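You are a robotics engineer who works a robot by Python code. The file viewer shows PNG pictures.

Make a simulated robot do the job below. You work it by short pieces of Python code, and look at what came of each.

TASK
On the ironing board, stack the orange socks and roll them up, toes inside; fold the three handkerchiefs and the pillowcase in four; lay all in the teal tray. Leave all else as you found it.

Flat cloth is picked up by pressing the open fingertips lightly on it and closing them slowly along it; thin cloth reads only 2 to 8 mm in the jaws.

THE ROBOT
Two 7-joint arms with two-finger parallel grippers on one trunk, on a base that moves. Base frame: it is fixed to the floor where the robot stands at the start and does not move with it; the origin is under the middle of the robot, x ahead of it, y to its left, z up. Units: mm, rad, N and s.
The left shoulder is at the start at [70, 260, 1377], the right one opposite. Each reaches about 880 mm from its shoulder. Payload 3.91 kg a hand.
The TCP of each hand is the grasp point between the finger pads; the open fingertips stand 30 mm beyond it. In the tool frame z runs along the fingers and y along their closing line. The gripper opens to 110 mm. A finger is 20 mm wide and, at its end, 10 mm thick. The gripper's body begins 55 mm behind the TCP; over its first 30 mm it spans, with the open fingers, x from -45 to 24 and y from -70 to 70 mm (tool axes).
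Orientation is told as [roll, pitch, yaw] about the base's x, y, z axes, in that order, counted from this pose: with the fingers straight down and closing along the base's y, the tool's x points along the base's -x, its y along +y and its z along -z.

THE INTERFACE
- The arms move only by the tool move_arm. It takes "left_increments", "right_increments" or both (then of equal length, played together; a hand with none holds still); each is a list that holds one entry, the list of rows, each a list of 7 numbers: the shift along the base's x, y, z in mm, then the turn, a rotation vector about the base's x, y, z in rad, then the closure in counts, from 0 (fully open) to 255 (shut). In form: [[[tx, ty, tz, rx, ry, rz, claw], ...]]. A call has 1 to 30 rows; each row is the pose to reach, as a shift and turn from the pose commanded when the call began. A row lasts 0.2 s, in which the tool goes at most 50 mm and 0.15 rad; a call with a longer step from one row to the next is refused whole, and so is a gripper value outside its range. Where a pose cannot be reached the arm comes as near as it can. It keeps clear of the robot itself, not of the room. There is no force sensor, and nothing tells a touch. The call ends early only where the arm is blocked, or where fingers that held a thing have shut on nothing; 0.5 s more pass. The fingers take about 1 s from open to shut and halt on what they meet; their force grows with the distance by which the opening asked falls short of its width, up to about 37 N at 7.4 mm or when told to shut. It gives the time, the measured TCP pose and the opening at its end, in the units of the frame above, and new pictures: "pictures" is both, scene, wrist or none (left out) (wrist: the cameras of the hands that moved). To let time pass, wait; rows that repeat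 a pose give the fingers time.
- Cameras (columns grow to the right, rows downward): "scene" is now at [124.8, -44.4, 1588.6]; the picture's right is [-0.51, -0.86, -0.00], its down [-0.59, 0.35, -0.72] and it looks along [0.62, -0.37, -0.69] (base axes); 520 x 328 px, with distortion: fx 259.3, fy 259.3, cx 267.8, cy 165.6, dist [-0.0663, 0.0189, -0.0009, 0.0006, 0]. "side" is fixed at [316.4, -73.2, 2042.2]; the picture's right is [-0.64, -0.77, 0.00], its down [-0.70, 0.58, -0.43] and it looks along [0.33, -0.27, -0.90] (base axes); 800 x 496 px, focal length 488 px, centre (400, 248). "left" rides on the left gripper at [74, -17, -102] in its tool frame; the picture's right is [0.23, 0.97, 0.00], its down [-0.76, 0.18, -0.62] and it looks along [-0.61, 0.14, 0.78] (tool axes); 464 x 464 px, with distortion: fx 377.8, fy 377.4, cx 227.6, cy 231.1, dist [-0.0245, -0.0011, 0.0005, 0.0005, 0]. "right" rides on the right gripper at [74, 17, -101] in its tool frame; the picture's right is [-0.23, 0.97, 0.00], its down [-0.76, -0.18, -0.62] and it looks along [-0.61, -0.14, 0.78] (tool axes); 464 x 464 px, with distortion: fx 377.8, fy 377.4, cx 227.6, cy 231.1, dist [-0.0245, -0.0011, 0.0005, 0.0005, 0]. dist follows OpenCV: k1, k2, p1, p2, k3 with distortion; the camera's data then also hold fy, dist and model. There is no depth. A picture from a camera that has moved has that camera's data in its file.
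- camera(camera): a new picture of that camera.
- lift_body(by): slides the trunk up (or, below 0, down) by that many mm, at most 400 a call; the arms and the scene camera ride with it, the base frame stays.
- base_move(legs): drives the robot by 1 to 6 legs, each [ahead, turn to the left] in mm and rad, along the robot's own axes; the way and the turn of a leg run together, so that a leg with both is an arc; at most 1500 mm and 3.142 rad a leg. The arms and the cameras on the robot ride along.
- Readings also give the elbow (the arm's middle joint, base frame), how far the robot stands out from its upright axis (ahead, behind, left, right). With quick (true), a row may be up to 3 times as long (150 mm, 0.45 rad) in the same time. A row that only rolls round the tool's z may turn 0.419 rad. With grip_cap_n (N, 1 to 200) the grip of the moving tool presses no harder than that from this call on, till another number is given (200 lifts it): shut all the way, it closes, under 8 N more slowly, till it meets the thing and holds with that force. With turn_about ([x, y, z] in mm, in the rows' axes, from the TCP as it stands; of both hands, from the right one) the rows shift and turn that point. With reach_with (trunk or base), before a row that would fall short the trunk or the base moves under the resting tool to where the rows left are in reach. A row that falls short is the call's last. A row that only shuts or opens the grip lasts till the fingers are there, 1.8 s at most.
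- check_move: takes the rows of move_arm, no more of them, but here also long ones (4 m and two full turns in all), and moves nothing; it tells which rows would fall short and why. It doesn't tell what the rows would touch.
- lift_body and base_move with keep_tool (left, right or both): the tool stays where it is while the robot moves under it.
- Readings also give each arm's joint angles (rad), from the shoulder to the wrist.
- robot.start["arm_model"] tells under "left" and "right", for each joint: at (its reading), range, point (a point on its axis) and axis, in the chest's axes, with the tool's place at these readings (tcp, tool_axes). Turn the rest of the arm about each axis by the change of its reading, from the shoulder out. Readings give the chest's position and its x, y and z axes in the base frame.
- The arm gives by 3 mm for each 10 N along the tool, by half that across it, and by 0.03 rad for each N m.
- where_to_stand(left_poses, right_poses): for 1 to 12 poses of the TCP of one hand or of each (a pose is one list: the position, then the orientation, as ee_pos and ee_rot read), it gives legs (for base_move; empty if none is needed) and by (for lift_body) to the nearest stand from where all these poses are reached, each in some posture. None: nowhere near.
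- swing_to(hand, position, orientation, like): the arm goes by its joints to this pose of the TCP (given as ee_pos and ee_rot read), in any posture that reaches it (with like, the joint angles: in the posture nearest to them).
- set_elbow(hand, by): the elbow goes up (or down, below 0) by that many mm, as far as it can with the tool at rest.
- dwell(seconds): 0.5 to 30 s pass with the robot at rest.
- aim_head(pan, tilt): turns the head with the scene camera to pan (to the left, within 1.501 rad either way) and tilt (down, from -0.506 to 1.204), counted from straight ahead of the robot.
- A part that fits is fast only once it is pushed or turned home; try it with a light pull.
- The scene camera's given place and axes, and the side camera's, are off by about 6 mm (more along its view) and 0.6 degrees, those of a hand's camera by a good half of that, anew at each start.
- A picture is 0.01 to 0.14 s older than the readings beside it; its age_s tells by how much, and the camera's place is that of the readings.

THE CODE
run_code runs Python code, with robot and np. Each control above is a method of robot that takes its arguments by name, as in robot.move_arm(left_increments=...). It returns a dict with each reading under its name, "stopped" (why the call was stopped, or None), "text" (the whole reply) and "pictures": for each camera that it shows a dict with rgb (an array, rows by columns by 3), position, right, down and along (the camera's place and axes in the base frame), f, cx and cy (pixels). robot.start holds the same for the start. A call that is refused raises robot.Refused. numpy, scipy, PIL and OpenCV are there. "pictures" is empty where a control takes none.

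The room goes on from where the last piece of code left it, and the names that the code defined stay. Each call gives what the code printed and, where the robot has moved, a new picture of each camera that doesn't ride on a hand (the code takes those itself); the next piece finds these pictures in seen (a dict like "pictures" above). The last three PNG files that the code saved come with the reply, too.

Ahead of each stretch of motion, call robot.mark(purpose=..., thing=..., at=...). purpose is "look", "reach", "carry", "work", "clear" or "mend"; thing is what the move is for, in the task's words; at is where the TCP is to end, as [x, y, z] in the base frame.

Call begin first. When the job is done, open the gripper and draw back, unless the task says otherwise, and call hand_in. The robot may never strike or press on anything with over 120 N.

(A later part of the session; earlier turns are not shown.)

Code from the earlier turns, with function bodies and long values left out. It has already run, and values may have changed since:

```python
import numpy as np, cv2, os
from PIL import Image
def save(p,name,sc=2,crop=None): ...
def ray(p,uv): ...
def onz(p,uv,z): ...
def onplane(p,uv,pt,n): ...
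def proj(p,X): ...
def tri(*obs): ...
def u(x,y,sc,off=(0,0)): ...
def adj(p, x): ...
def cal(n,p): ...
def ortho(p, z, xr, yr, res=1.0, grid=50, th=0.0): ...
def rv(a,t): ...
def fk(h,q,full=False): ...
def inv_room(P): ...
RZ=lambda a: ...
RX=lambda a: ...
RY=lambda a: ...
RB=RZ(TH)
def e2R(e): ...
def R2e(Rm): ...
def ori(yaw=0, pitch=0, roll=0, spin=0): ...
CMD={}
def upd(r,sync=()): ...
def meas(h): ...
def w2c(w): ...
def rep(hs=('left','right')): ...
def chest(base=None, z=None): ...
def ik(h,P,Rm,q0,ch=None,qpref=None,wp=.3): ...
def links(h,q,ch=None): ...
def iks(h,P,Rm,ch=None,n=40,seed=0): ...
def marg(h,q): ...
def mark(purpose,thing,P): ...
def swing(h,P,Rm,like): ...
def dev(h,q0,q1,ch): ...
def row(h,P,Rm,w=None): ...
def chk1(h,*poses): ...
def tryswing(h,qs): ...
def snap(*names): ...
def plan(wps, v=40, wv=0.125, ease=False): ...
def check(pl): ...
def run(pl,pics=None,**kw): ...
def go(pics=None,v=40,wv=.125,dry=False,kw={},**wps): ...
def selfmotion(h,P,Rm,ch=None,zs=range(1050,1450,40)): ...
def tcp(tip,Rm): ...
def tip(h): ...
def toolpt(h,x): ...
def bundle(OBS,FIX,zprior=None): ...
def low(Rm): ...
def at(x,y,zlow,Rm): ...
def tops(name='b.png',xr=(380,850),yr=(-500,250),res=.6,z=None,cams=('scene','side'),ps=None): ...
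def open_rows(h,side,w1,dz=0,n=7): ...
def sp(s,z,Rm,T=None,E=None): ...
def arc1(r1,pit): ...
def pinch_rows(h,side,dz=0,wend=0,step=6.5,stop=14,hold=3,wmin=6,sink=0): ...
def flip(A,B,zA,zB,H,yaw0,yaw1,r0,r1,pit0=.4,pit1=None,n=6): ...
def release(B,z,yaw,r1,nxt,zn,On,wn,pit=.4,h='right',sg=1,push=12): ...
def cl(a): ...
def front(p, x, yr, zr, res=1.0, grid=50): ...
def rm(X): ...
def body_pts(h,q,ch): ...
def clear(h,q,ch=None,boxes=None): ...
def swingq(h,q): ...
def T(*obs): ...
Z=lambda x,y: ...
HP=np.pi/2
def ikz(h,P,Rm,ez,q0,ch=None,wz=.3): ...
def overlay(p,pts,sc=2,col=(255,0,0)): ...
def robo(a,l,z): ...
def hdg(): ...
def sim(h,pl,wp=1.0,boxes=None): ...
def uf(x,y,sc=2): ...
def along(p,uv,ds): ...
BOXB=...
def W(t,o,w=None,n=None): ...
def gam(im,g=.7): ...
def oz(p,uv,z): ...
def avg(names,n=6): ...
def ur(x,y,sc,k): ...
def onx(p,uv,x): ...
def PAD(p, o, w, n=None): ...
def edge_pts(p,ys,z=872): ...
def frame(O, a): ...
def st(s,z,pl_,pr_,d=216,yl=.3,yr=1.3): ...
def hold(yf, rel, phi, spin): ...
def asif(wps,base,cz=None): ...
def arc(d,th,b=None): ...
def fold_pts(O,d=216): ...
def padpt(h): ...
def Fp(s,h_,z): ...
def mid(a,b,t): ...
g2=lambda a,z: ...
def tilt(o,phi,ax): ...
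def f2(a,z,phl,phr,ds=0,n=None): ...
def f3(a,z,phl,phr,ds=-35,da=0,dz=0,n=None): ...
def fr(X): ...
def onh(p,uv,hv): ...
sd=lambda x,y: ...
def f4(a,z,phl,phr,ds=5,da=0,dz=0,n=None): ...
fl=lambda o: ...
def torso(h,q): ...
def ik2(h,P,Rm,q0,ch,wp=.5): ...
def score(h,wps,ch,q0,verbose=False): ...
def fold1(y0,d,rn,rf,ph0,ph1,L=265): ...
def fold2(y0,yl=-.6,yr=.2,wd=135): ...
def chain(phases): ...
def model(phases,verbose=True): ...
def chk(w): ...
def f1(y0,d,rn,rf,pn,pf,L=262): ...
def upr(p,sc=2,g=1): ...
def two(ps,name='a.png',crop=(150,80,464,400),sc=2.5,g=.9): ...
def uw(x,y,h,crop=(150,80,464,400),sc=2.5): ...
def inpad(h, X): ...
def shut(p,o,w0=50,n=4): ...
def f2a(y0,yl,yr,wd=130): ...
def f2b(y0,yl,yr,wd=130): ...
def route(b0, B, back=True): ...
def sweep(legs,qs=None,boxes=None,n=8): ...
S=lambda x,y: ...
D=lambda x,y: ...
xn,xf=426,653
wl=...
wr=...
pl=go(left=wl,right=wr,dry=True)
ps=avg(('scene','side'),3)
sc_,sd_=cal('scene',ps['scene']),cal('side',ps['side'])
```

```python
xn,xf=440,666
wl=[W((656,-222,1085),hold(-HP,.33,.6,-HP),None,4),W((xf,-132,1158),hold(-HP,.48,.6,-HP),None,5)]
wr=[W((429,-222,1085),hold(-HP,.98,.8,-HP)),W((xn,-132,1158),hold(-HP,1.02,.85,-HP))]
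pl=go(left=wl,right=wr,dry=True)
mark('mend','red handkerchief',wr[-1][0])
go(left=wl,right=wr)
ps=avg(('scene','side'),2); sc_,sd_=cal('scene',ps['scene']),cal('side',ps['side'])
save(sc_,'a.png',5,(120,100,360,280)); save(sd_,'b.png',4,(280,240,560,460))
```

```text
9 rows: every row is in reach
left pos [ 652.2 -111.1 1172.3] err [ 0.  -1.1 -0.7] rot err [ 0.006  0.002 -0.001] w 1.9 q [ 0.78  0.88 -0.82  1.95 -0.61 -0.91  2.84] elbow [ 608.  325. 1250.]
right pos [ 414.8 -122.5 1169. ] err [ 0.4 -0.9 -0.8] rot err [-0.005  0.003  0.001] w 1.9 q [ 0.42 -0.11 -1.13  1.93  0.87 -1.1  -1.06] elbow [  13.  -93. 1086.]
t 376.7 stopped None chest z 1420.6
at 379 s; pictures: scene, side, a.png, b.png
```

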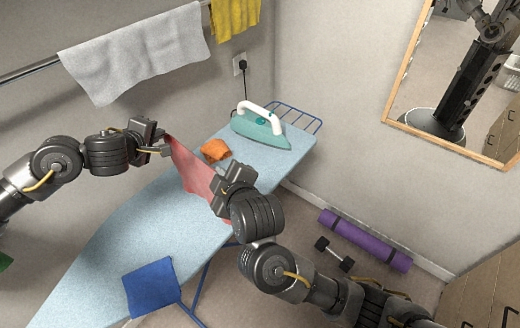

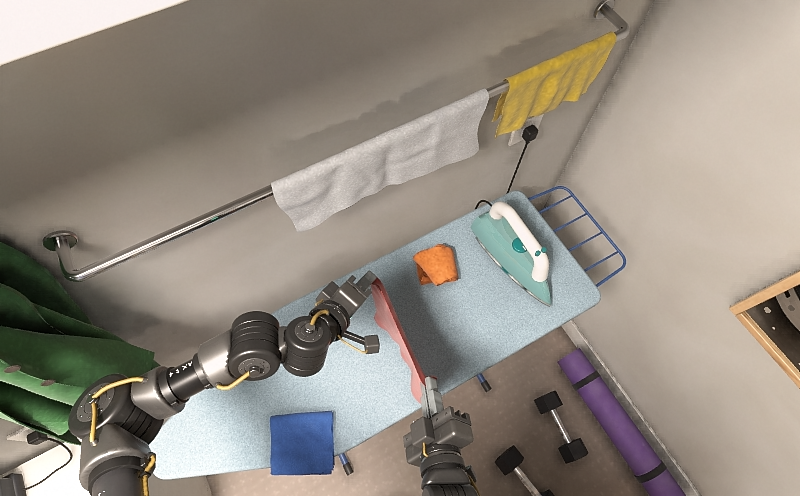

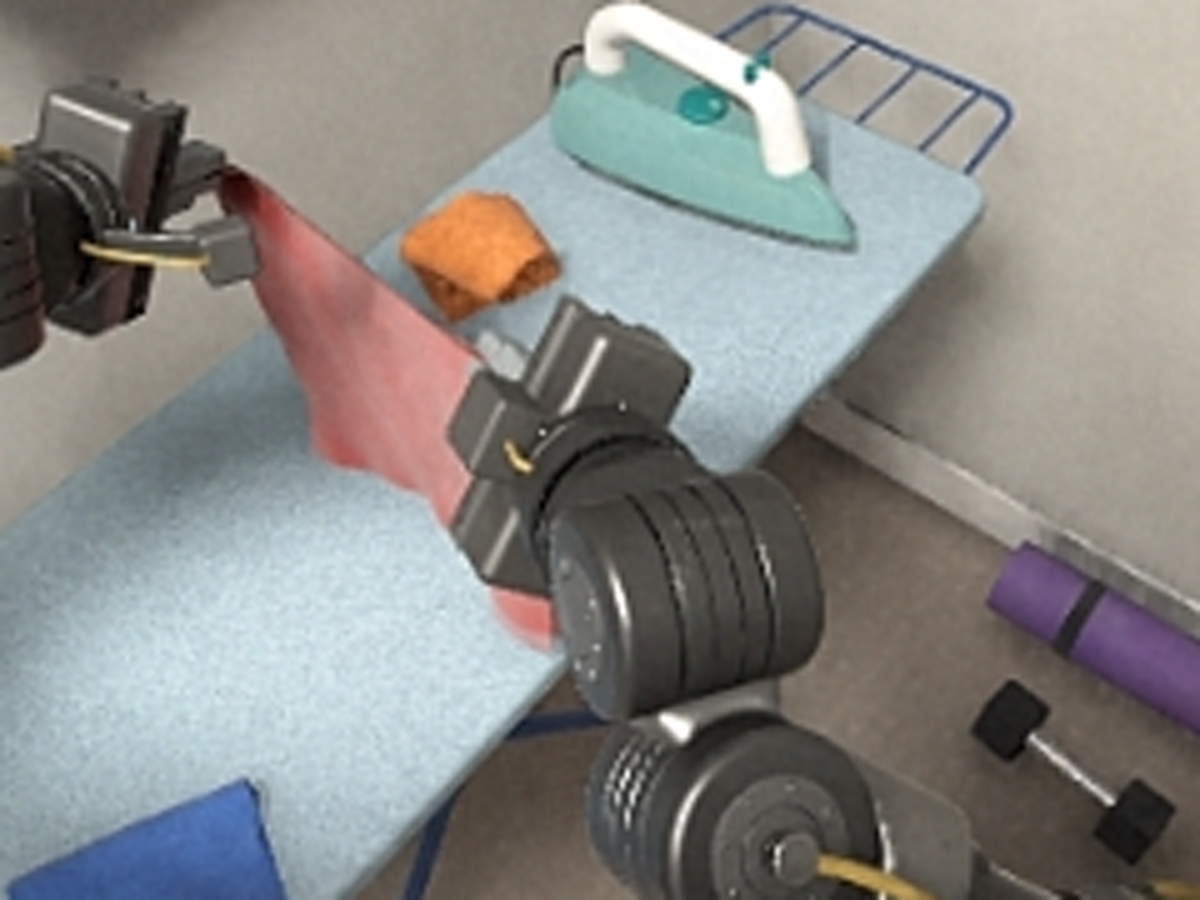

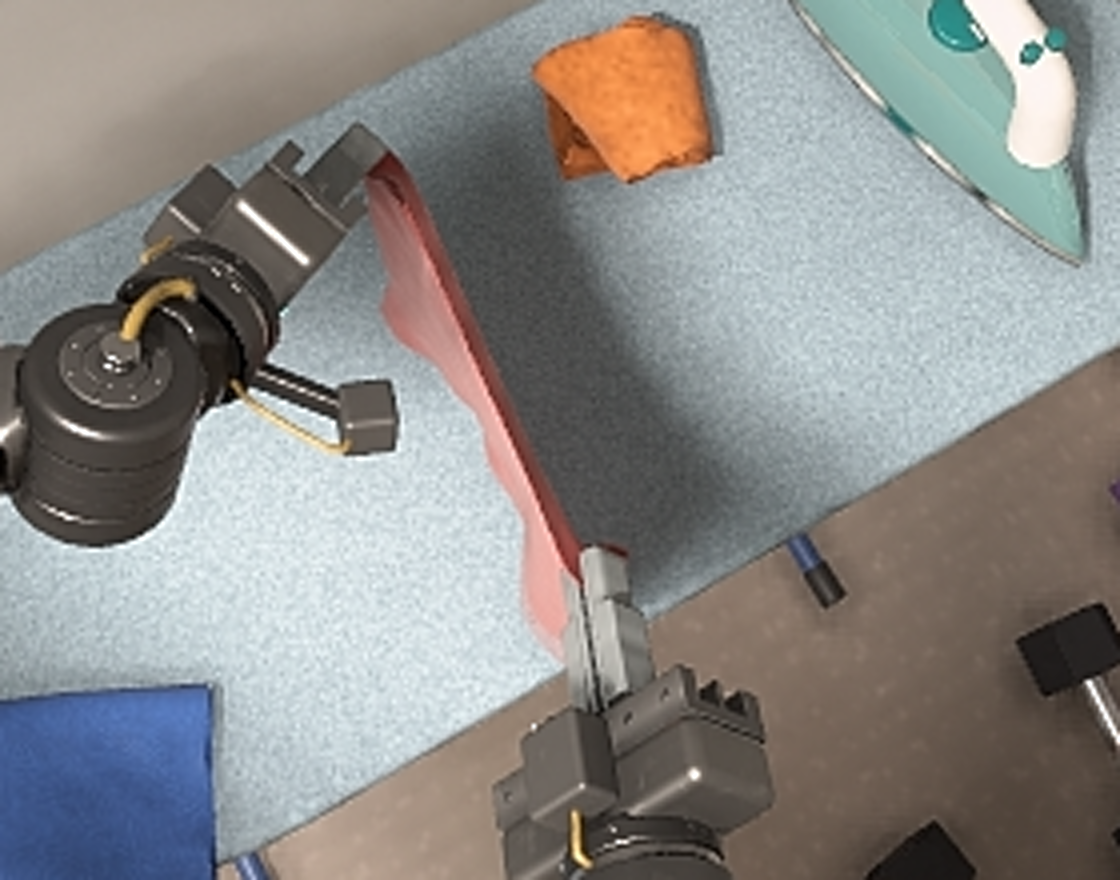

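```python
wl=[W((xf,-148,1138),hold(-HP,.42,.6,-HP),None,2),W((xf,-220,1082),hold(-HP,.3,.6,-HP),None,3),W((xf,-322,1000),hold(-HP,.2,.65,-HP),None,5)]
wr=[W((xn,-148,1138),hold(-HP,1.02,.85,-HP)),W((xn,-220,1082),hold(-HP,.97,.8,-HP)),W((xn,-322,1000),hold(-HP,.9,.7,-HP))]
mark('work','red handkerchief',wr[-1][0])
go(left=wl,right=wr)
ps=avg(('scene','side'),3); sc_,sd_=cal('scene',ps['scene']),cal('side',ps['side'])
tops('a.png',(380,720),(-380,-60),.45,ps=ps)
```

```text
left pos [ 660.3 -299.  1017.5] err [ 0.2 -0.4 -0.3] rot err [ 0.001 -0.001 -0.002] w 1.9 q [ 0.94  0.33 -0.97  0.83 -0.41 -0.26  2.36] elbow [ 534.  129. 1220.]
right pos [ 416.9 -309.  1011.2] err [ 0.4 -1.3 -0.8] rot err [ 0.003 -0.001 -0.001] w 1.9 q [ 0.45  0.07 -0.82  1.38  0.22 -0.6  -0.61] elbow [ -34. -153. 1087.]
t 382.0 stopped None chest z 1419.8
at 382 s; pictures: scene, side, a.png
```

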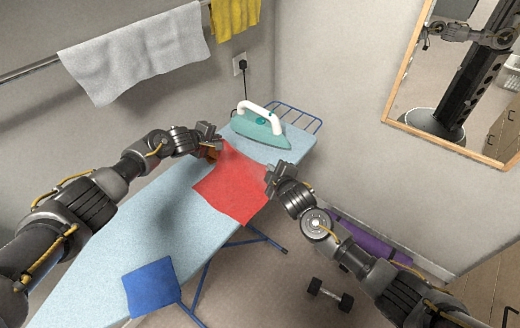

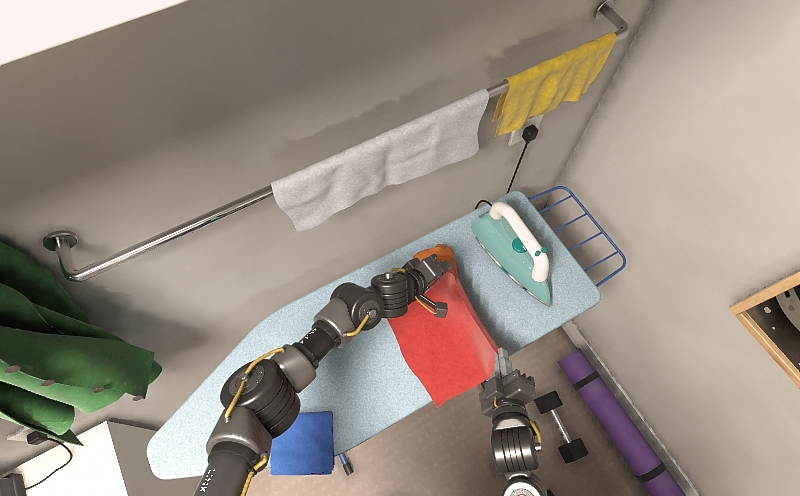

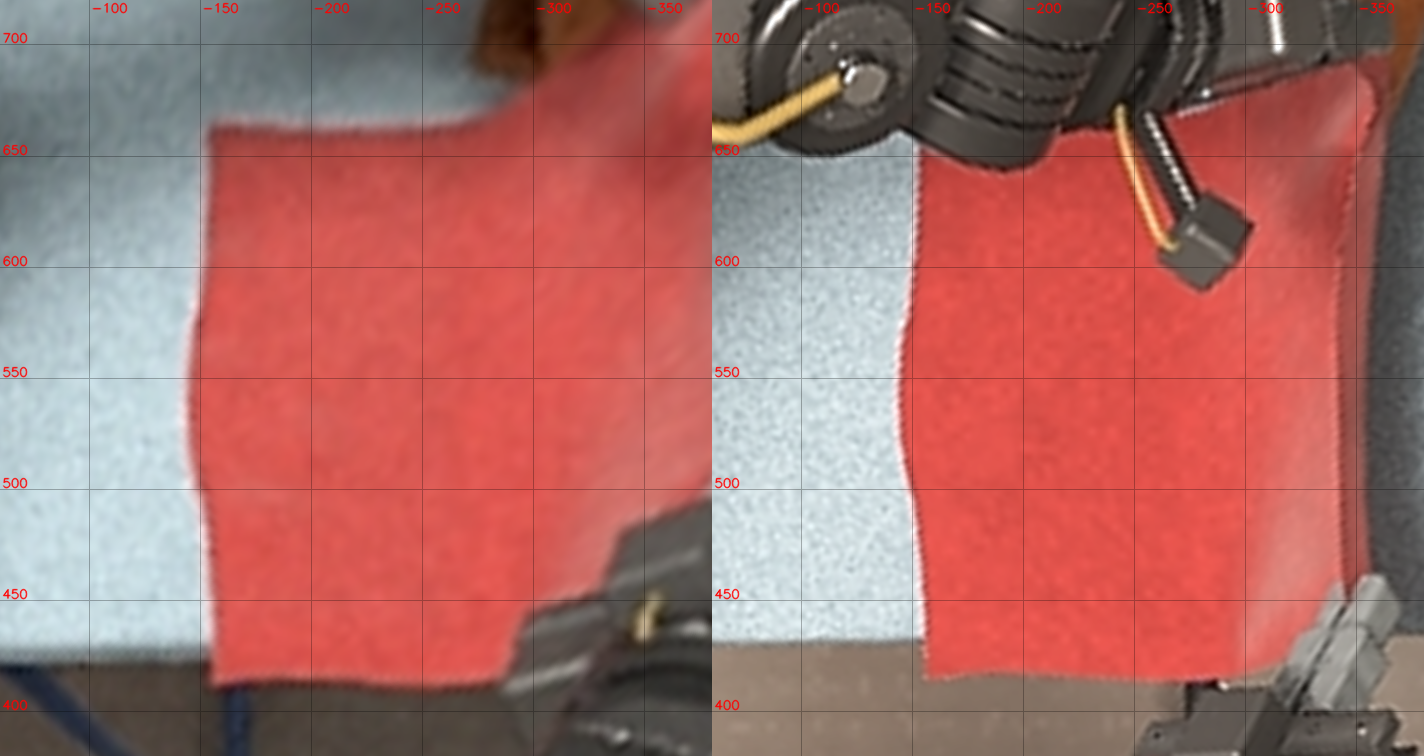

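```python
wl=[W((662,-289,990),hold(-HP,.18,.65,-HP),None,2),W((658,-229,957),hold(-HP,.15,.65,-HP),None,3),W((656,-187,913),hold(-HP,.1,.65,-HP),None,3),W((655,-167,894),hold(-HP,.08,.65,-HP),None,3)]
wr=[W((436,-289,990),hold(-HP,.88,.66,-HP)),W((431.5,-229,957),hold(-HP,.86,.6,-HP)),W((429.5,-186,914),hold(-HP,.83,.55,-HP)),W((429,-165.5,895),hold(-HP,.82,.52,-HP))]
pl=go(left=wl,right=wr,dry=True); sim('left',pl,boxes=BOXB); sim('right',pl,boxes=BOXB)
mark('work','red handkerchief',wr[-1][0])
go(left=wl,right=wr)
ps=avg(('scene','side','left','right'),3); sc_,sd_=cal('scene',ps['scene']),cal('side',ps['side'])
tops('a.png',(380,720),(-380,-60),.45,ps=ps); two(ps,'b.png',(150,110,464,400))
```

```text
11 rows: every row is in reach
left model end q [ 0.48  0.46 -0.4   1.04 -0.61 -0.2   1.96] err 0.0 clear {'board': -10, 'iron': 134, 'rail': 200, 'wall': 170, 'coat': 95} elbow [ 502.  257. 1126.]
right model end q [ 0.36 -0.14 -1.41  1.    0.9  -0.44 -0.65] err 0.0 clear {'board': -5, 'iron': 141, 'rail': 460, 'wall': 421, 'coat': 479} elbow [   1.  -63. 1075.]
left pos [ 652.3 -144.3  911.8] err [-0.3 -1.1 -0.3] rot err [0.    0.003 0.003] w 1.9 q [ 0.64  0.61 -0.98  1.09 -0.33 -0.06  2.36] elbow [ 550.  266. 1169.]
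right pos [ 407.  -149.   904.2] err [-0.  -1.3 -1. ] rot err [ 0.    -0.001  0.003] w 1.9 q [ 0.4  -0.12 -1.5   1.    0.92 -0.5  -0.57] elbow [   4.  -77. 1077.]
t 385.3 stopped None chest z 1419.6
at 385 s; pictures: scene, side, a.png, b.png
```

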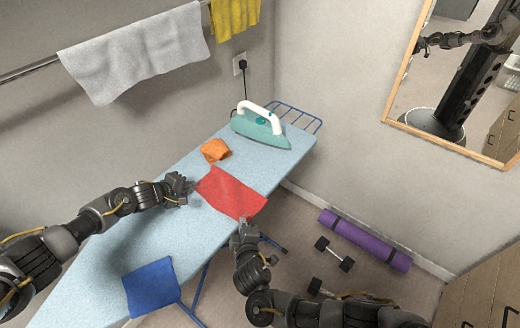

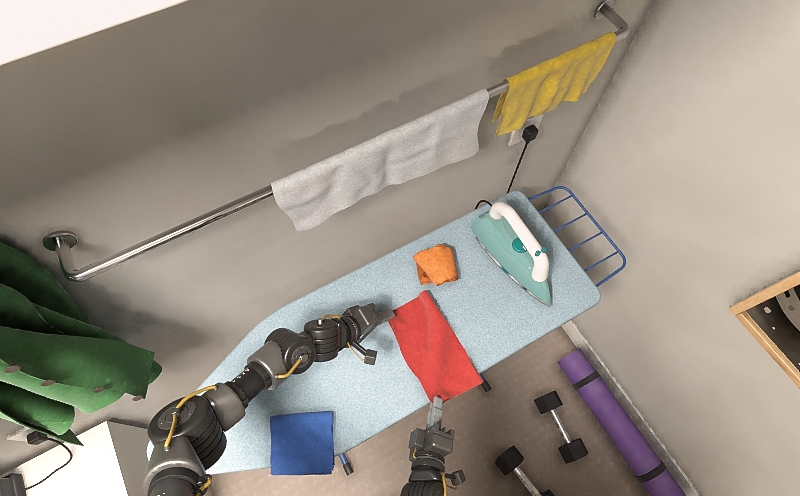

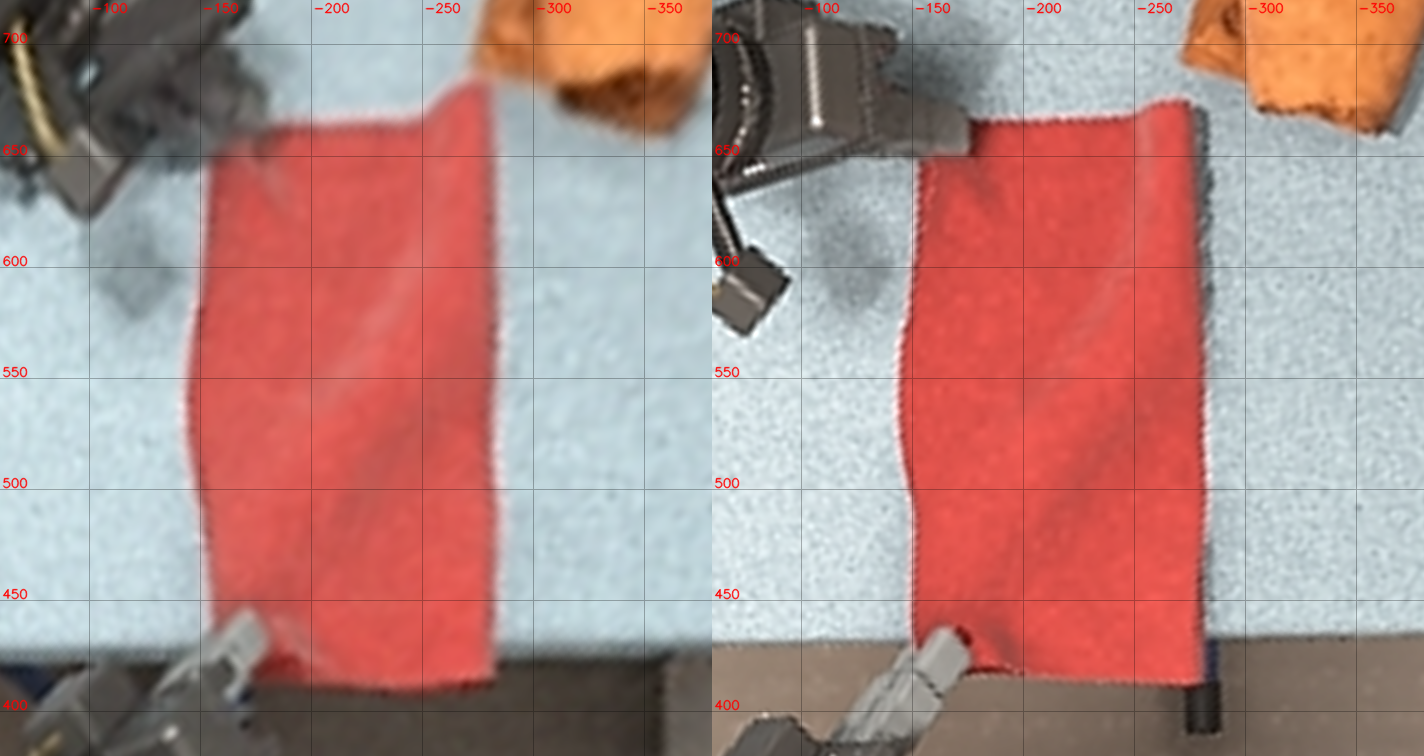

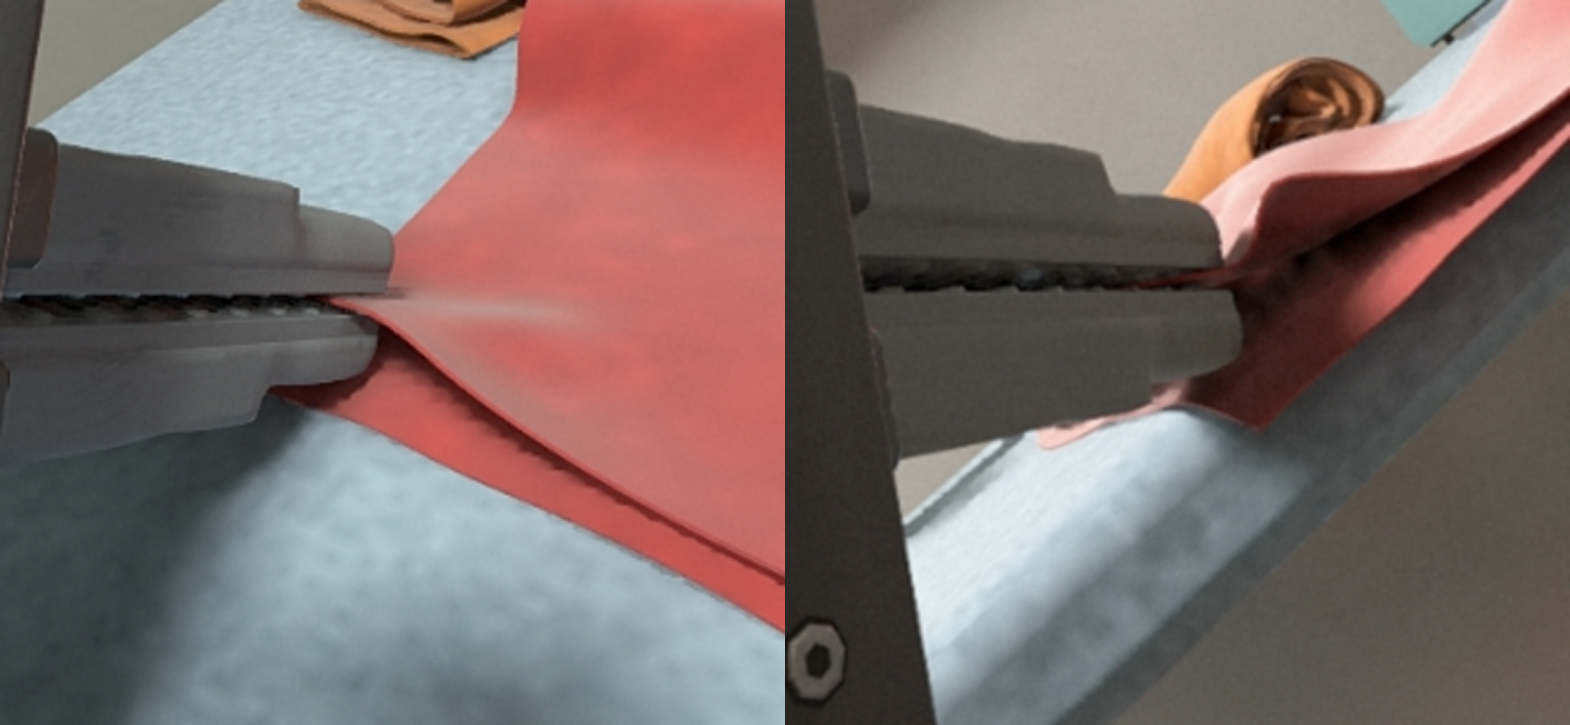

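```python
L2,R2=cal('left',ps['left']),cal('right',ps['right']); cr=(150,110,464,400)
for xy,z in (((450,383),890),((600,485),884),((780,580),884),((300,405),881),((450,470),881),((600,537),881),((780,628),881)): print(xy,oz(L2,uw(*xy,'left',cr),z).round(1))
print('near corner',T((R2,uw(1260,430,'right',cr)),(sd_,proj(sd_,RB@np.array([414,-156,882]))[0])))
print(tip('left'),tip('right'))
Image.fromarray(np.hstack([upr(ps['left'],1.6),upr(ps['right'],1.6)])).save('a.png')
```

```text
(450, 383) [ 628.8 -161.7  890. ]
(600, 485) [ 606.3 -158.8  884. ]
(780, 580) [ 584.5 -155.2  884. ]
(300, 405) [ 653.2 -155.1  881. ]
(450, 470) [ 625.6 -154.4  881. ]
(600, 537) [ 604.  -153.5  881. ]
(780, 628) [ 583.  -151.5  881. ]
near corner (array([ 414.4, -157.9,  873.5]), [0.9, 0.9])
[ 654.682  -168.0867  893.6915] [ 429.0101 -166.7083  894.0507]
at 385 s; pictures: a.png
```

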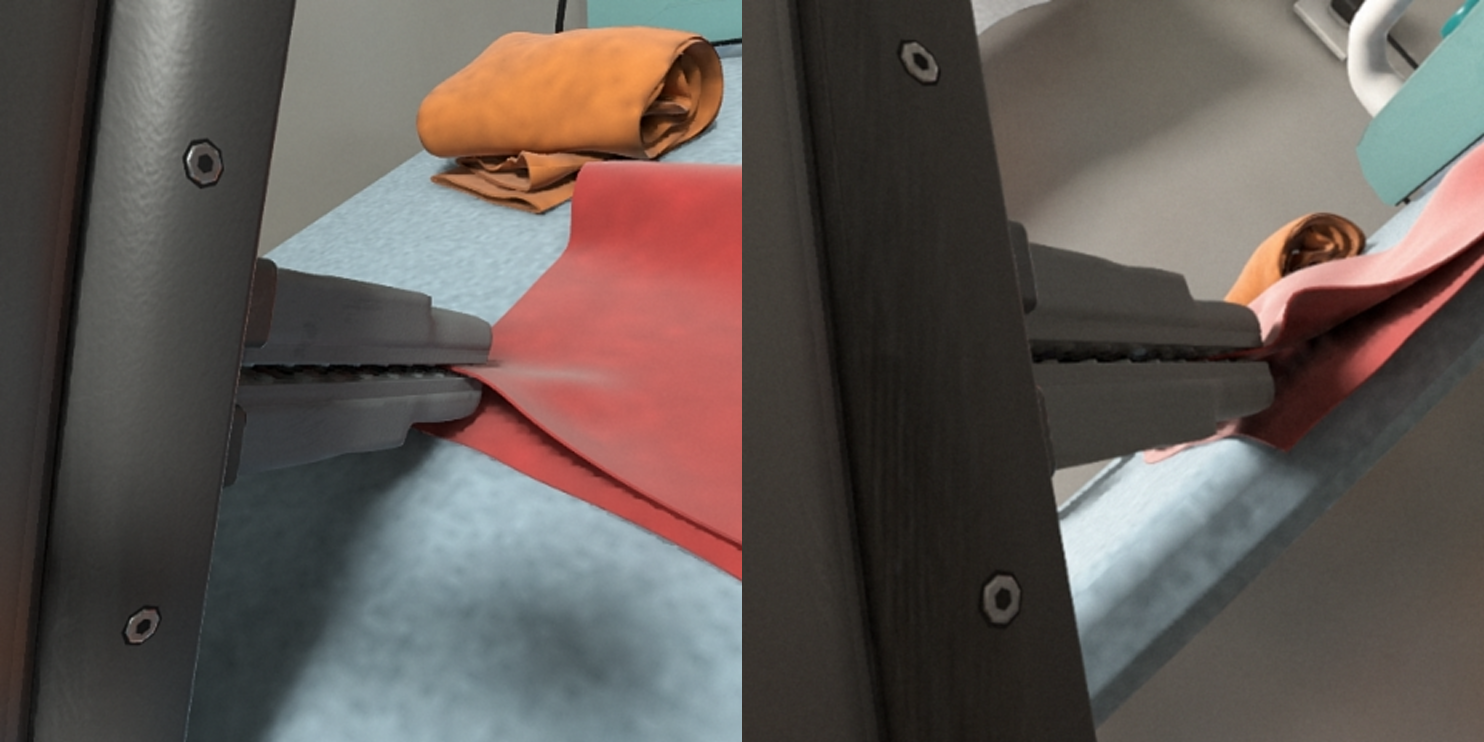

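```python
c,_=chest(); b0=(c[0],c[1],hdg())
for back,dth,cz,yl,yr in ((0,0,1380,-.85,-.1),(80,0,1380,-.85,-.1),(0,.2,1380,-.8,-.05)):
    B3=arc(-back,dth,b0); print('=====',back,dth,cz,yl,yr)
    pre={'left':[W((560,-130,980),hold(-1.2,0,.4,-HP))],'right':[W((380,-220,930),hold(-.4,0,.2,-HP))]}
    ph=[(b0,cz,pre),(b0,cz,f2a(-156,yl,yr,126)),(B3,cz,f2b(15,yl,yr,126))]
    model(ph); print(chk(chain(ph)))
```

```text
===== 0 0 1380 -0.85 -0.1
left
  base [ 17.64 206.42  -0.92]
     [ 560. -130.  980.] [ 0.22  0.66 -0.73  1.89  0.13 -0.61  2.26] m 0.63 elb [ 494.  369. 1081.] board 63 coat 88
  base [ 17.64 206.42  -0.92]
     [ 385. -168.  880.] [ 0.12 -0.04 -1.13  1.06  1.19  0.07  2.  ] m -0.01 elb [ 269.  236. 1007.] board 38 iron 308
     [ 428. -168.  882.] [ 0.09 -0.   -0.93  1.15  1.01  0.14  1.92] m 0.17 elb [ 278.  252. 1005.] board -4 iron 296
     [ 440. -168. 1000.] [ 0.08  0.1  -0.91  1.78  1.   -0.33  1.64] m 0.42 elb [ 307.  280. 1004.] board 68 coat 285
     [ 410. -168. 1150.] [ 0.23 -0.11 -0.97  2.21  1.44 -0.63  0.96] m 0.02 elb [ 276.  187. 1021.] board 149 coat 315
  base [ 17.64 206.42  -0.92]
     [ 400.    3. 1140.] [-0.63 -0.39 -0.27  2.5   0.14 -0.45  1.27] m -4.31 elb [  37.  360. 1082.] board 191 coat 315
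     [ 460.    3. 1100.] [-0.47 -0.19 -0.09  2.5   0.09 -0.67  1.58] m -0.66 elb [ 122.  376. 1035.] board 161 coat 292
     [ 555.    3. 1000.] [-0.35  0.16  0.    2.17  0.03 -0.54  2.07] m 0.34 elb [ 255.  426. 1019.] board 71 coat 215
     [428.   3. 892.] [-0.48  0.04 -0.36  1.73  0.43  0.26  1.66] m -0.03 elb [ 182.  429. 1030.] board -1 coat 315
right
  base [ 17.64 206.42  -0.92]
     [ 380. -220.  930.] [ 0.49  0.28 -1.5   1.5   0.71 -0.38 -0.98] m 0.48 elb [ -99. -194. 1053.] board 53 iron 255
  base [ 17.64 206.42  -0.92]
     [ 385. -270.  880.] [ 0.53  0.23 -1.41  0.92  0.52  0.41 -0.71] m 0.4 elb [ -74. -194. 1058.] board 39 iron 211
     [ 428. -270.  882.] [ 0.56  0.1  -1.34  0.74  0.45  0.47 -0.73] m 0.27 elb [ -27. -176. 1062.] board -2 iron 195
     [ 440. -270. 1000.] [ 0.74  0.35 -1.36  1.45  0.18 -0.2  -0.75] m 0.75 elb [ -76. -268. 1113.] board 80 iron 190
     [ 410. -270. 1150.] [ 0.98  0.51 -1.25  1.9  -0.22 -0.6  -0.41] m 0.62 elb [ -96. -335. 1196.] board 234 iron 223
  base [ 17.64 206.42  -0.92]
     [ 400.  -99. 1140.] [ 0.73  0.26 -1.38  2.15  0.25 -1.04 -0.95] m 0.36 elb [ -47. -248. 1105.] board 225 iron 378
     [ 460.  -99. 1100.] [ 0.75  0.14 -1.36  1.89  0.12 -0.94 -0.85] m 0.44 elb [  -7. -230. 1106.] board 182 iron 337
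     [ 555.  -99. 1000.] [ 0.78 -0.09 -1.41  1.32  0.05 -0.67 -0.76] m 0.32 elb [  66. -181. 1118.] board 84 iron 286
     [428. -99. 892.] [ 0.41  0.11 -1.49  1.23  0.55  0.   -1.01] m 0.51 elb [ -62. -135. 1033.] board 0 iron 340
left hand would fall short: row 6, 7 (row 6: the arm would meet the robot's body; short by 93.0 mm and 0.0 rad; another posture of the arm reaches the last pose; with reach_with the robot looks for a place from which the rows are in reach)
right hand would fall short: row 7 (row 7: the arm would meet the other arm; short by 60.0 mm and 0.035 rad; another posture of the arm reaches the last pose; with reach_with the robot looks for a place from which the rows are in reach)
===== 80 0 1380 -0.85 -0.1
left
  base [ 17.64 206.42  -0.92]
     [ 560. -130.  980.] [ 0.22  0.66 -0.73  1.89  0.13 -0.61  2.26] m 0.63 elb [ 494.  369. 1081.] board 63 coat 88
  base [ 17.64 206.42  -0.92]
     [ 385. -168.  880.] [ 0.12 -0.04 -1.13  1.06  1.19  0.07  2.  ] m -0.01 elb [ 269.  236. 1007.] board 38 iron 308
     [ 428. -168.  882.] [ 0.09 -0.   -0.93  1.15  1.01  0.14  1.92] m 0.17 elb [ 278.  252. 1005.] board -4 iron 296
     [ 440. -168. 1000.] [ 0.08  0.1  -0.91  1.78  1.   -0.33  1.64] m 0.42 elb [ 307.  280. 1004.] board 68 coat 285
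     [ 410. -168. 1150.] [ 0.23 -0.11 -0.97  2.21  1.44 -0.63  0.96] m 0.02 elb [ 276.  187. 1021.] board 149 coat 315
  base [-30.89 270.02  -0.92]
     [ 400.    3. 1140.] [-0.19 -0.13 -0.55  2.5   0.86 -0.73  1.02] m -0.27 elb [ 140.  367. 1009.] board 218 coat 335
     [ 460.    3. 1100.] [-0.11  0.18 -0.51  2.37  0.77 -0.78  1.5 ] m 0.15 elb [ 253.  414. 1004.] board 157 coat 290
     [ 555.    3. 1000.] [-0.07  0.46 -0.39  1.99  0.37 -0.6   2.25] m 0.52 elb [ 348.  465. 1035.] board 71 coat 213
     [428.   3. 892.] [-0.2   0.18 -0.63  1.59  0.72  0.1   1.83] m 0.4 elb [ 230.  442. 1007.] board -1 coat 351
right
  base [ 17.64 206.42  -0.92]
     [ 380. -220.  930.] [ 0.49  0.28 -1.5   1.5   0.71 -0.38 -0.98] m 0.48 elb [ -99. -194. 1053.] board 53 iron 255
  base [ 17.64 206.42  -0.92]
     [ 385. -270.  880.] [ 0.53  0.23 -1.41  0.92  0.52  0.41 -0.71] m 0.4 elb [ -74. -194. 1058.] board 39 iron 211
     [ 428. -270.  882.] [ 0.56  0.1  -1.34  0.74  0.45  0.47 -0.73] m 0.27 elb [ -27. -176. 1062.] board -2 iron 195
     [ 440. -270. 1000.] [ 0.74  0.35 -1.36  1.45  0.18 -0.2  -0.75] m 0.75 elb [ -76. -268. 1113.] board 80 iron 190
     [ 410. -270. 1150.] [ 0.98  0.51 -1.25  1.9  -0.22 -0.6  -0.41] m 0.62 elb [ -96. -335. 1196.] board 234 iron 223
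  base [-30.89 270.02  -0.92]
     [ 400.  -99. 1140.] [ 0.9   0.29 -1.33  1.94 -0.05 -0.86 -0.59] m 0.5 elb [ -78. -225. 1155.] board 225 iron 378
     [ 460.  -99. 1100.] [ 0.91  0.15 -1.35  1.66 -0.07 -0.75 -0.59] m 0.55 elb [ -31. -200. 1154.] board 182 iron 337
     [ 555.  -99. 1000.] [ 0.93 -0.16 -1.43  0.99 -0.06 -0.44 -0.59] m 0.24 elb [  58. -126. 1164.] board 84 iron 286
     [428. -99. 892.] [ 0.54  0.03 -1.46  0.97  0.47  0.1  -0.85] m 0.43 elb [ -59.  -88. 1057.] board 0 iron 340
every row is in reach
===== 0 0.2 1380 -0.8 -0.05
left
  base [ 17.64 206.42  -0.92]
     [ 560. -130.  980.] [ 0.22  0.66 -0.73  1.89  0.13 -0.61  2.26] m 0.63 elb [ 494.  369. 1081.] board 63 coat 88
  base [ 17.64 206.42  -0.92]
     [ 385. -168.  880.] [ 0.18 -0.07 -1.25  0.97  1.32 -0.03  2.07] m 0.02 elb [ 269.  216. 1012.] board 38 iron 307
     [ 428. -168.  882.] [ 0.13 -0.02 -1.02  1.08  1.13  0.08  1.98] m 0.17 elb [ 279.  235. 1008.] board -4 iron 296
     [ 440. -168. 1000.] [ 0.08  0.06 -0.91  1.76  1.05 -0.32  1.6 ] m 0.31 elb [ 296.  269. 1004.] board 71 iron 293
     [ 410. -168. 1150.] [ 0.22 -0.16 -0.95  2.19  1.46 -0.58  0.91] m 0.0 elb [ 257.  178. 1024.] board 165 coat 315
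  base [ 17.64 206.42  -0.72]
     [ 400.    3. 1140.] [-0.52 -0.39 -0.51  2.5   0.35 -0.64  1.04] m -1.39 elb [  28.  333. 1067.] board 217 coat 340
     [ 460.    3. 1100.] [-0.25 -0.02 -0.57  2.42  0.64 -0.74  1.31] m -0.09 elb [ 176.  382. 1007.] board 169 coat 295
     [ 555.    3. 1000.] [-0.12  0.28 -0.42  2.07  0.3  -0.62  2.03] m 0.44 elb [ 290.  437. 1012.] board 73 coat 225
     [428.   3. 892.] [-0.29  0.11 -0.67  1.63  0.61  0.18  1.7 ] m -0.21 elb [ 193.  431. 1011.] board -1 coat 340
right
  base [ 17.64 206.42  -0.92]
     [ 380. -220.  930.] [ 0.49  0.28 -1.5   1.5   0.71 -0.38 -0.98] m 0.48 elb [ -99. -194. 1053.] board 53 iron 255
  base [ 17.64 206.42  -0.92]
     [ 385. -270.  880.] [ 0.54  0.23 -1.41  0.89  0.48  0.46 -0.7 ] m 0.38 elb [ -72. -199. 1062.] board 39 iron 211
     [ 428. -270.  882.] [ 0.58  0.1  -1.34  0.71  0.41  0.52 -0.73] m 0.25 elb [ -24. -181. 1066.] board -2 iron 194
     [ 440. -270. 1000.] [ 0.77  0.37 -1.39  1.43  0.15 -0.15 -0.7 ] m 0.76 elb [ -75. -277. 1123.] board 80 iron 190
     [ 410. -270. 1150.] [ 1.02  0.53 -1.29  1.88 -0.23 -0.52 -0.37] m 0.64 elb [ -98. -342. 1208.] board 234 iron 223
  base [ 17.64 206.42  -0.72]
     [ 400.  -99. 1140.] [ 0.61  0.42 -1.3   2.3   0.45 -1.07 -1.13] m 0.21 elb [ -27. -271. 1092.] board 225 iron 371
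     [ 460.  -99. 1100.] [ 0.66  0.34 -1.26  2.05  0.21 -0.99 -0.91] m 0.41 elb [   9. -262. 1096.] board 182 iron 329
     [ 555.  -99. 1000.] [ 0.7   0.13 -1.27  1.53  0.07 -0.74 -0.81] m 0.54 elb [  74. -217. 1096.] board 84 iron 278
     [428. -99. 892.] [ 0.32  0.27 -1.36  1.39  0.58 -0.01 -1.06] m 0.68 elb [ -57. -171. 1028.] board 0 iron 332
left hand would fall short: row 5, 6, 7 (row 5: the arm would meet the robot's body; short by 29.0 mm and 0.017 rad; the last pose is in reach with the trunk moved by -100.0 mm; with reach_with the robot looks for a place from which the rows are in reach)
at 385 s; pictures: scene, side
```

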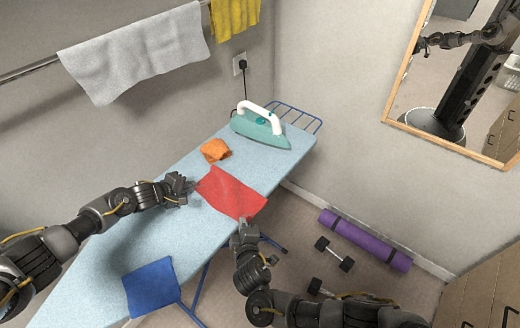

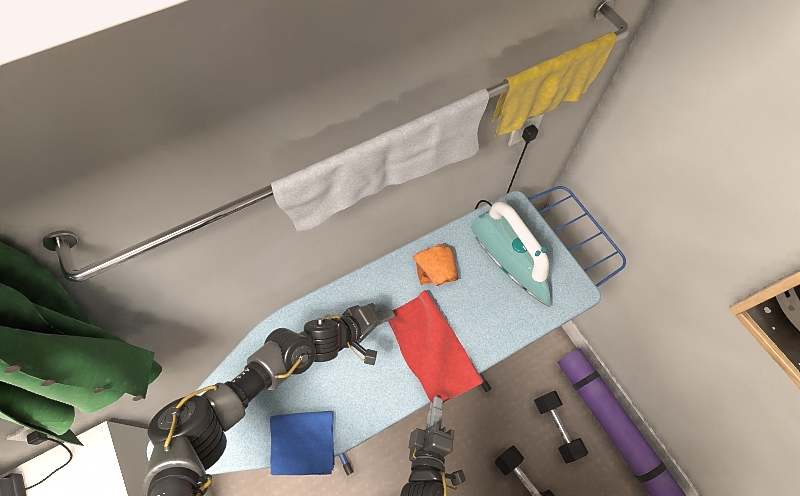

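```python
def release(h,shift=(0,0,0),back=24,w=16):
    P,o=CMD[h]; p=padpt(h)+np.array(shift,float)
    return [PAD(p,o,0,1),PAD(p,o,w,2),PAD(p-back*fl(o),o,w,2)],p-back*fl(o)
o2L=hold(0,-.95,0,-HP); o2R=hold(0,-.15,0,-HP)
wl,pl_=release('left',(0,3,0)); wr,pr_=release('right',(0,0,0))
wl+=[W((600,-125,950),hold(-1.45,0,.6,-HP),22),W((440,-130,950),hold(-1.1,0,.3,-HP),28),PAD((398,-141,866),o2L,30)]
wr+=[W((392,-185,900),mid(CMD['right'][1],o2R,.35),22),W((385,-255,892),mid(CMD['right'][1],o2R,.85),28),PAD((388,-262,866),o2R,30)]
pl=go(left=wl,right=wr,dry=True); sim('left',pl,boxes=BOXB); sim('right',pl,boxes=BOXB)
def lowest(h,pl,a=0):
    # lowest point of the gripper's body and camera while over the board
    out=[]
    for P,o,w in pl[h][a:]:
        pts=np.array([(x,y,z) for x in (-45,24) for y in (-70,70) for z in (-55,-85)]+[(x,y+(17 if h=='right' else -17),z) for x in (65,100) for y in (-18,18) for z in (-85,-125)],float)@o.T+P
        m=pts[:,0]>425; out.append(int(pts[m,2].min()) if m.any() else None)
    return out
print(lowest('left',pl)); print(lowest('right',pl))
```

```text
16 rows: every row is in reach
left model end q [-0.09 -0.07 -0.6   1.15  0.63  0.44  1.74] err 0.0 clear {'board': -10, 'iron': 272, 'rail': 245, 'wall': 170, 'coat': 54} elbow [ 228.  287. 1043.]
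right model end q [ 0.48  0.07 -1.38  0.62  0.6   0.54 -0.67] err 0.0 clear {'board': -5, 'iron': 217, 'rail': 526, 'wall': 430, 'coat': 479} elbow [ -35. -149. 1086.]
[888, 891, 893, 893, 893, 905, 928, 940, 934, 928, 922, 916, 908, 1024, None, None]
[None, None, None, None, None, None, None, None, None, None, None, None, None, None, None, None]
at 385 s; pictures: scene, side
```

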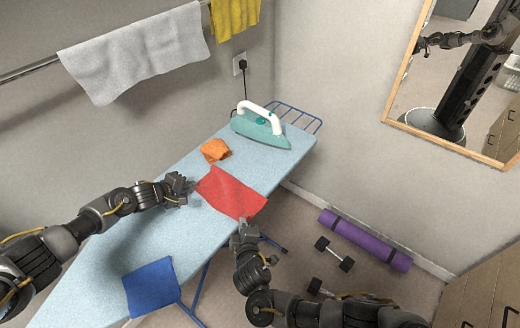

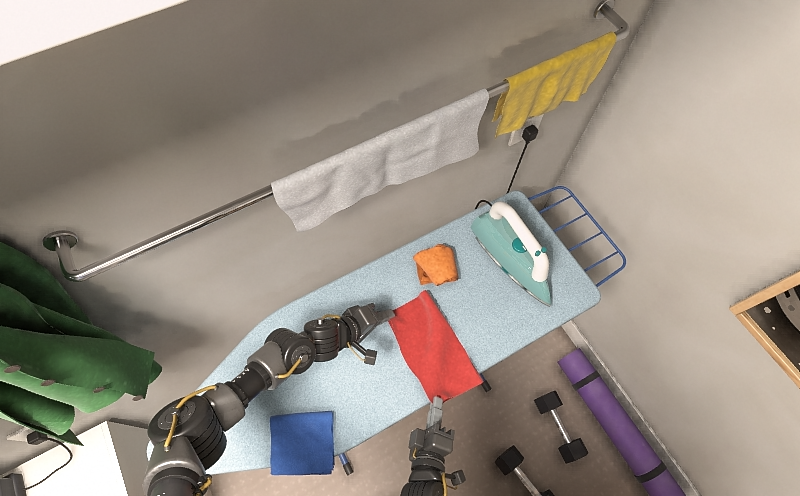

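```python
mark('clear','red handkerchief',wr[2][0])
go(left=wl[:3],right=wr[:3])
ps=avg(('scene','side','left','right'),3); sc_,sd_=cal('scene',ps['scene']),cal('side',ps['side'])
tops('a.png',(380,720),(-380,-60),.45,ps=ps); two(ps,'b.png',(150,110,464,400))
```

```text
left pos [ 650.3 -121.1  917.5] err [ 0.1 -0.6 -0.2] rot err [0.    0.003 0.003] w 15.5 q [ 0.59  0.67 -0.96  1.19 -0.33 -0.08  2.38] elbow [ 554.  292. 1171.]
right pos [ 388.  -137.4  910.3] err [-0.4 -1.3 -0.9] rot err [ 0.    -0.001  0.003] w 15.5 q [ 0.38 -0.07 -1.55  1.11  1.   -0.55 -0.62] elbow [ -12.  -82. 1072.]
t 386.9 stopped None chest z 1419.7
at 387 s; pictures: scene, side, a.png, b.png
```

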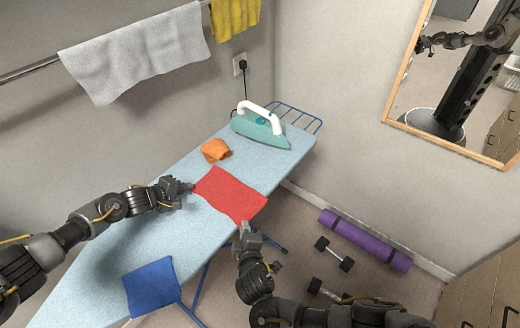

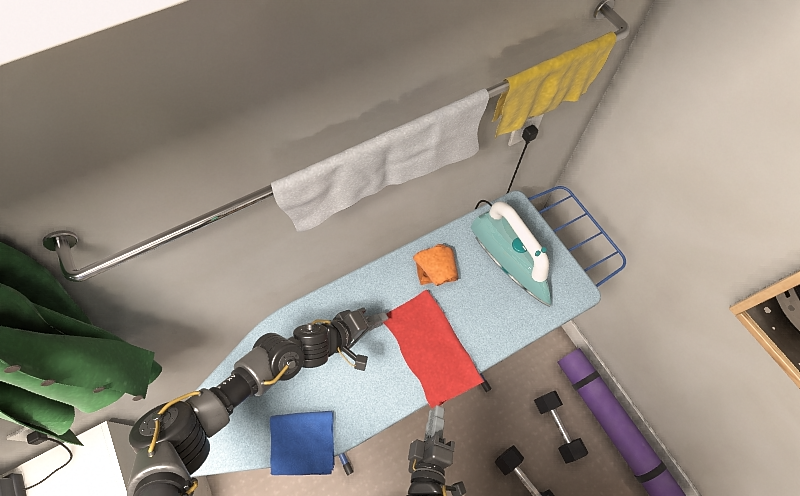

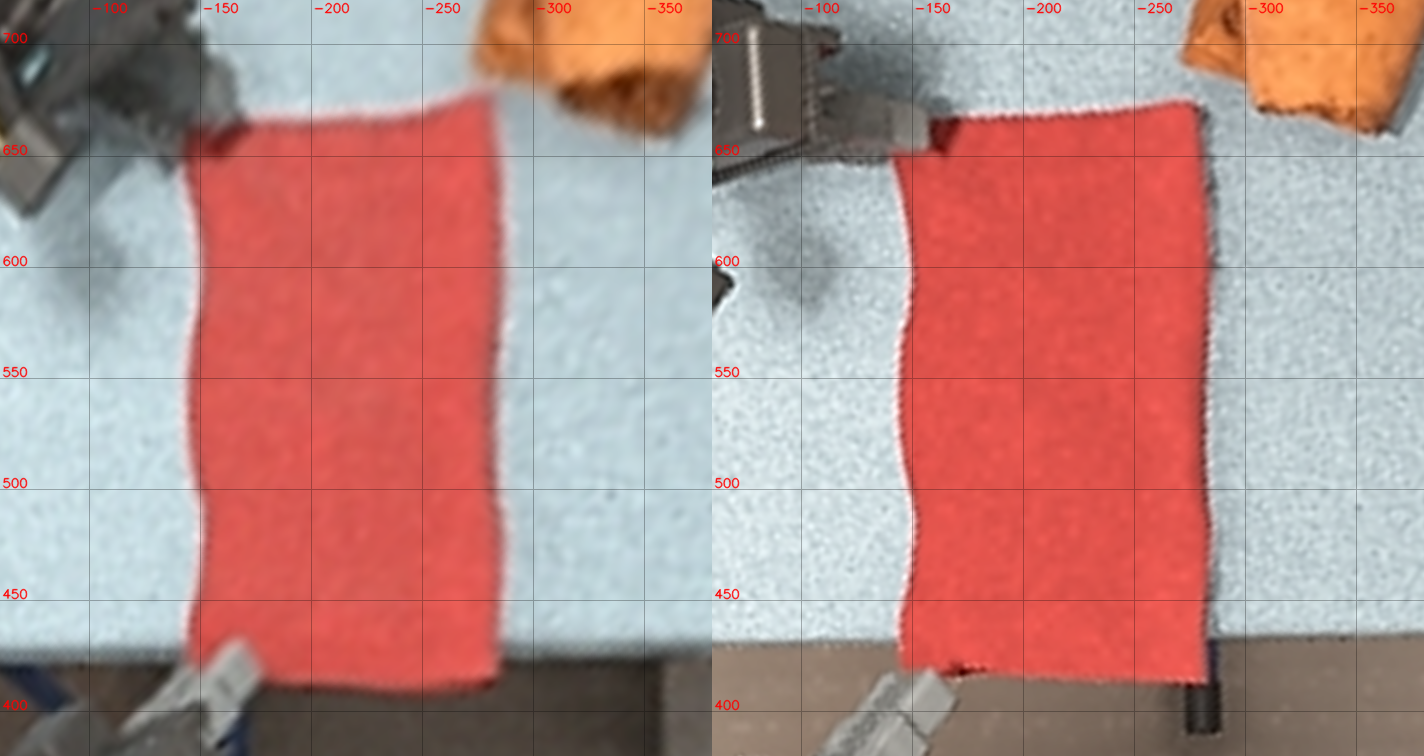

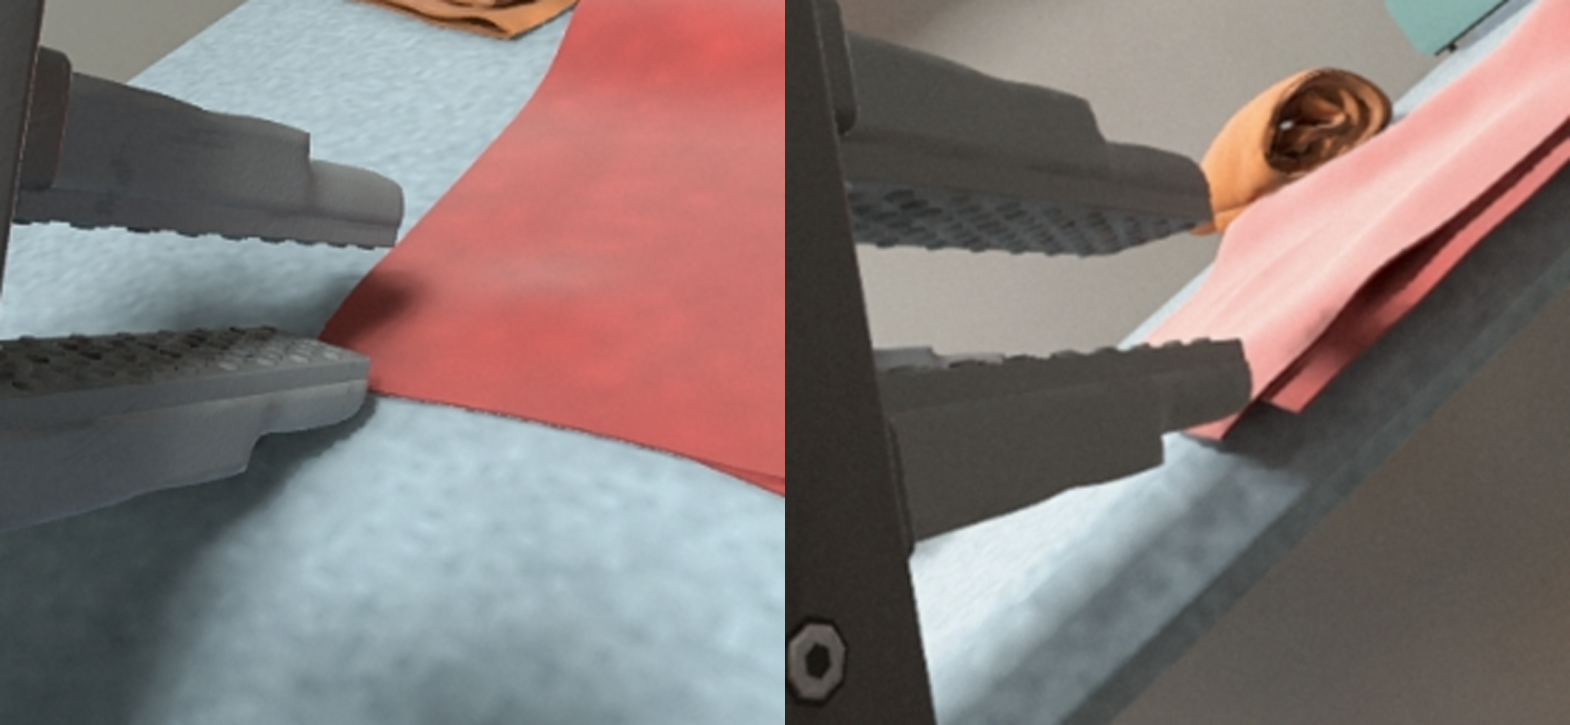

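```python
mark('reach','red handkerchief',wr[-1][0])
go(left=wl[3:],right=wr[3:])
ps=avg(('side','left','right'),3); sd_=cal('side',ps['side'])
two(ps,'b.png',(150,110,464,400)); tops('a.png',(350,500),(-330,-100),.3,cams=('side',),ps=ps)
```

```text
left pos [ 379.9 -117.7  880.8] err [-0.6 -1.1 -0.2] rot err [-0.    -0.     0.003] w 28.9 q [ 0.04  0.   -0.95  1.03  0.97  0.28  2.01] elbow [ 267.  272. 1042.]
right pos [ 358.3 -259.3  880.5] err [-0.1 -1.8 -0.5] rot err [0.005 0.003 0.004] w 28.9 q [ 0.52  0.02 -1.61  0.44  0.82  0.48 -0.39] elbow [ -12. -142. 1091.]
t 389.8 stopped None chest z 1419.9
at 390 s; pictures: scene, side, b.png, a.png
```

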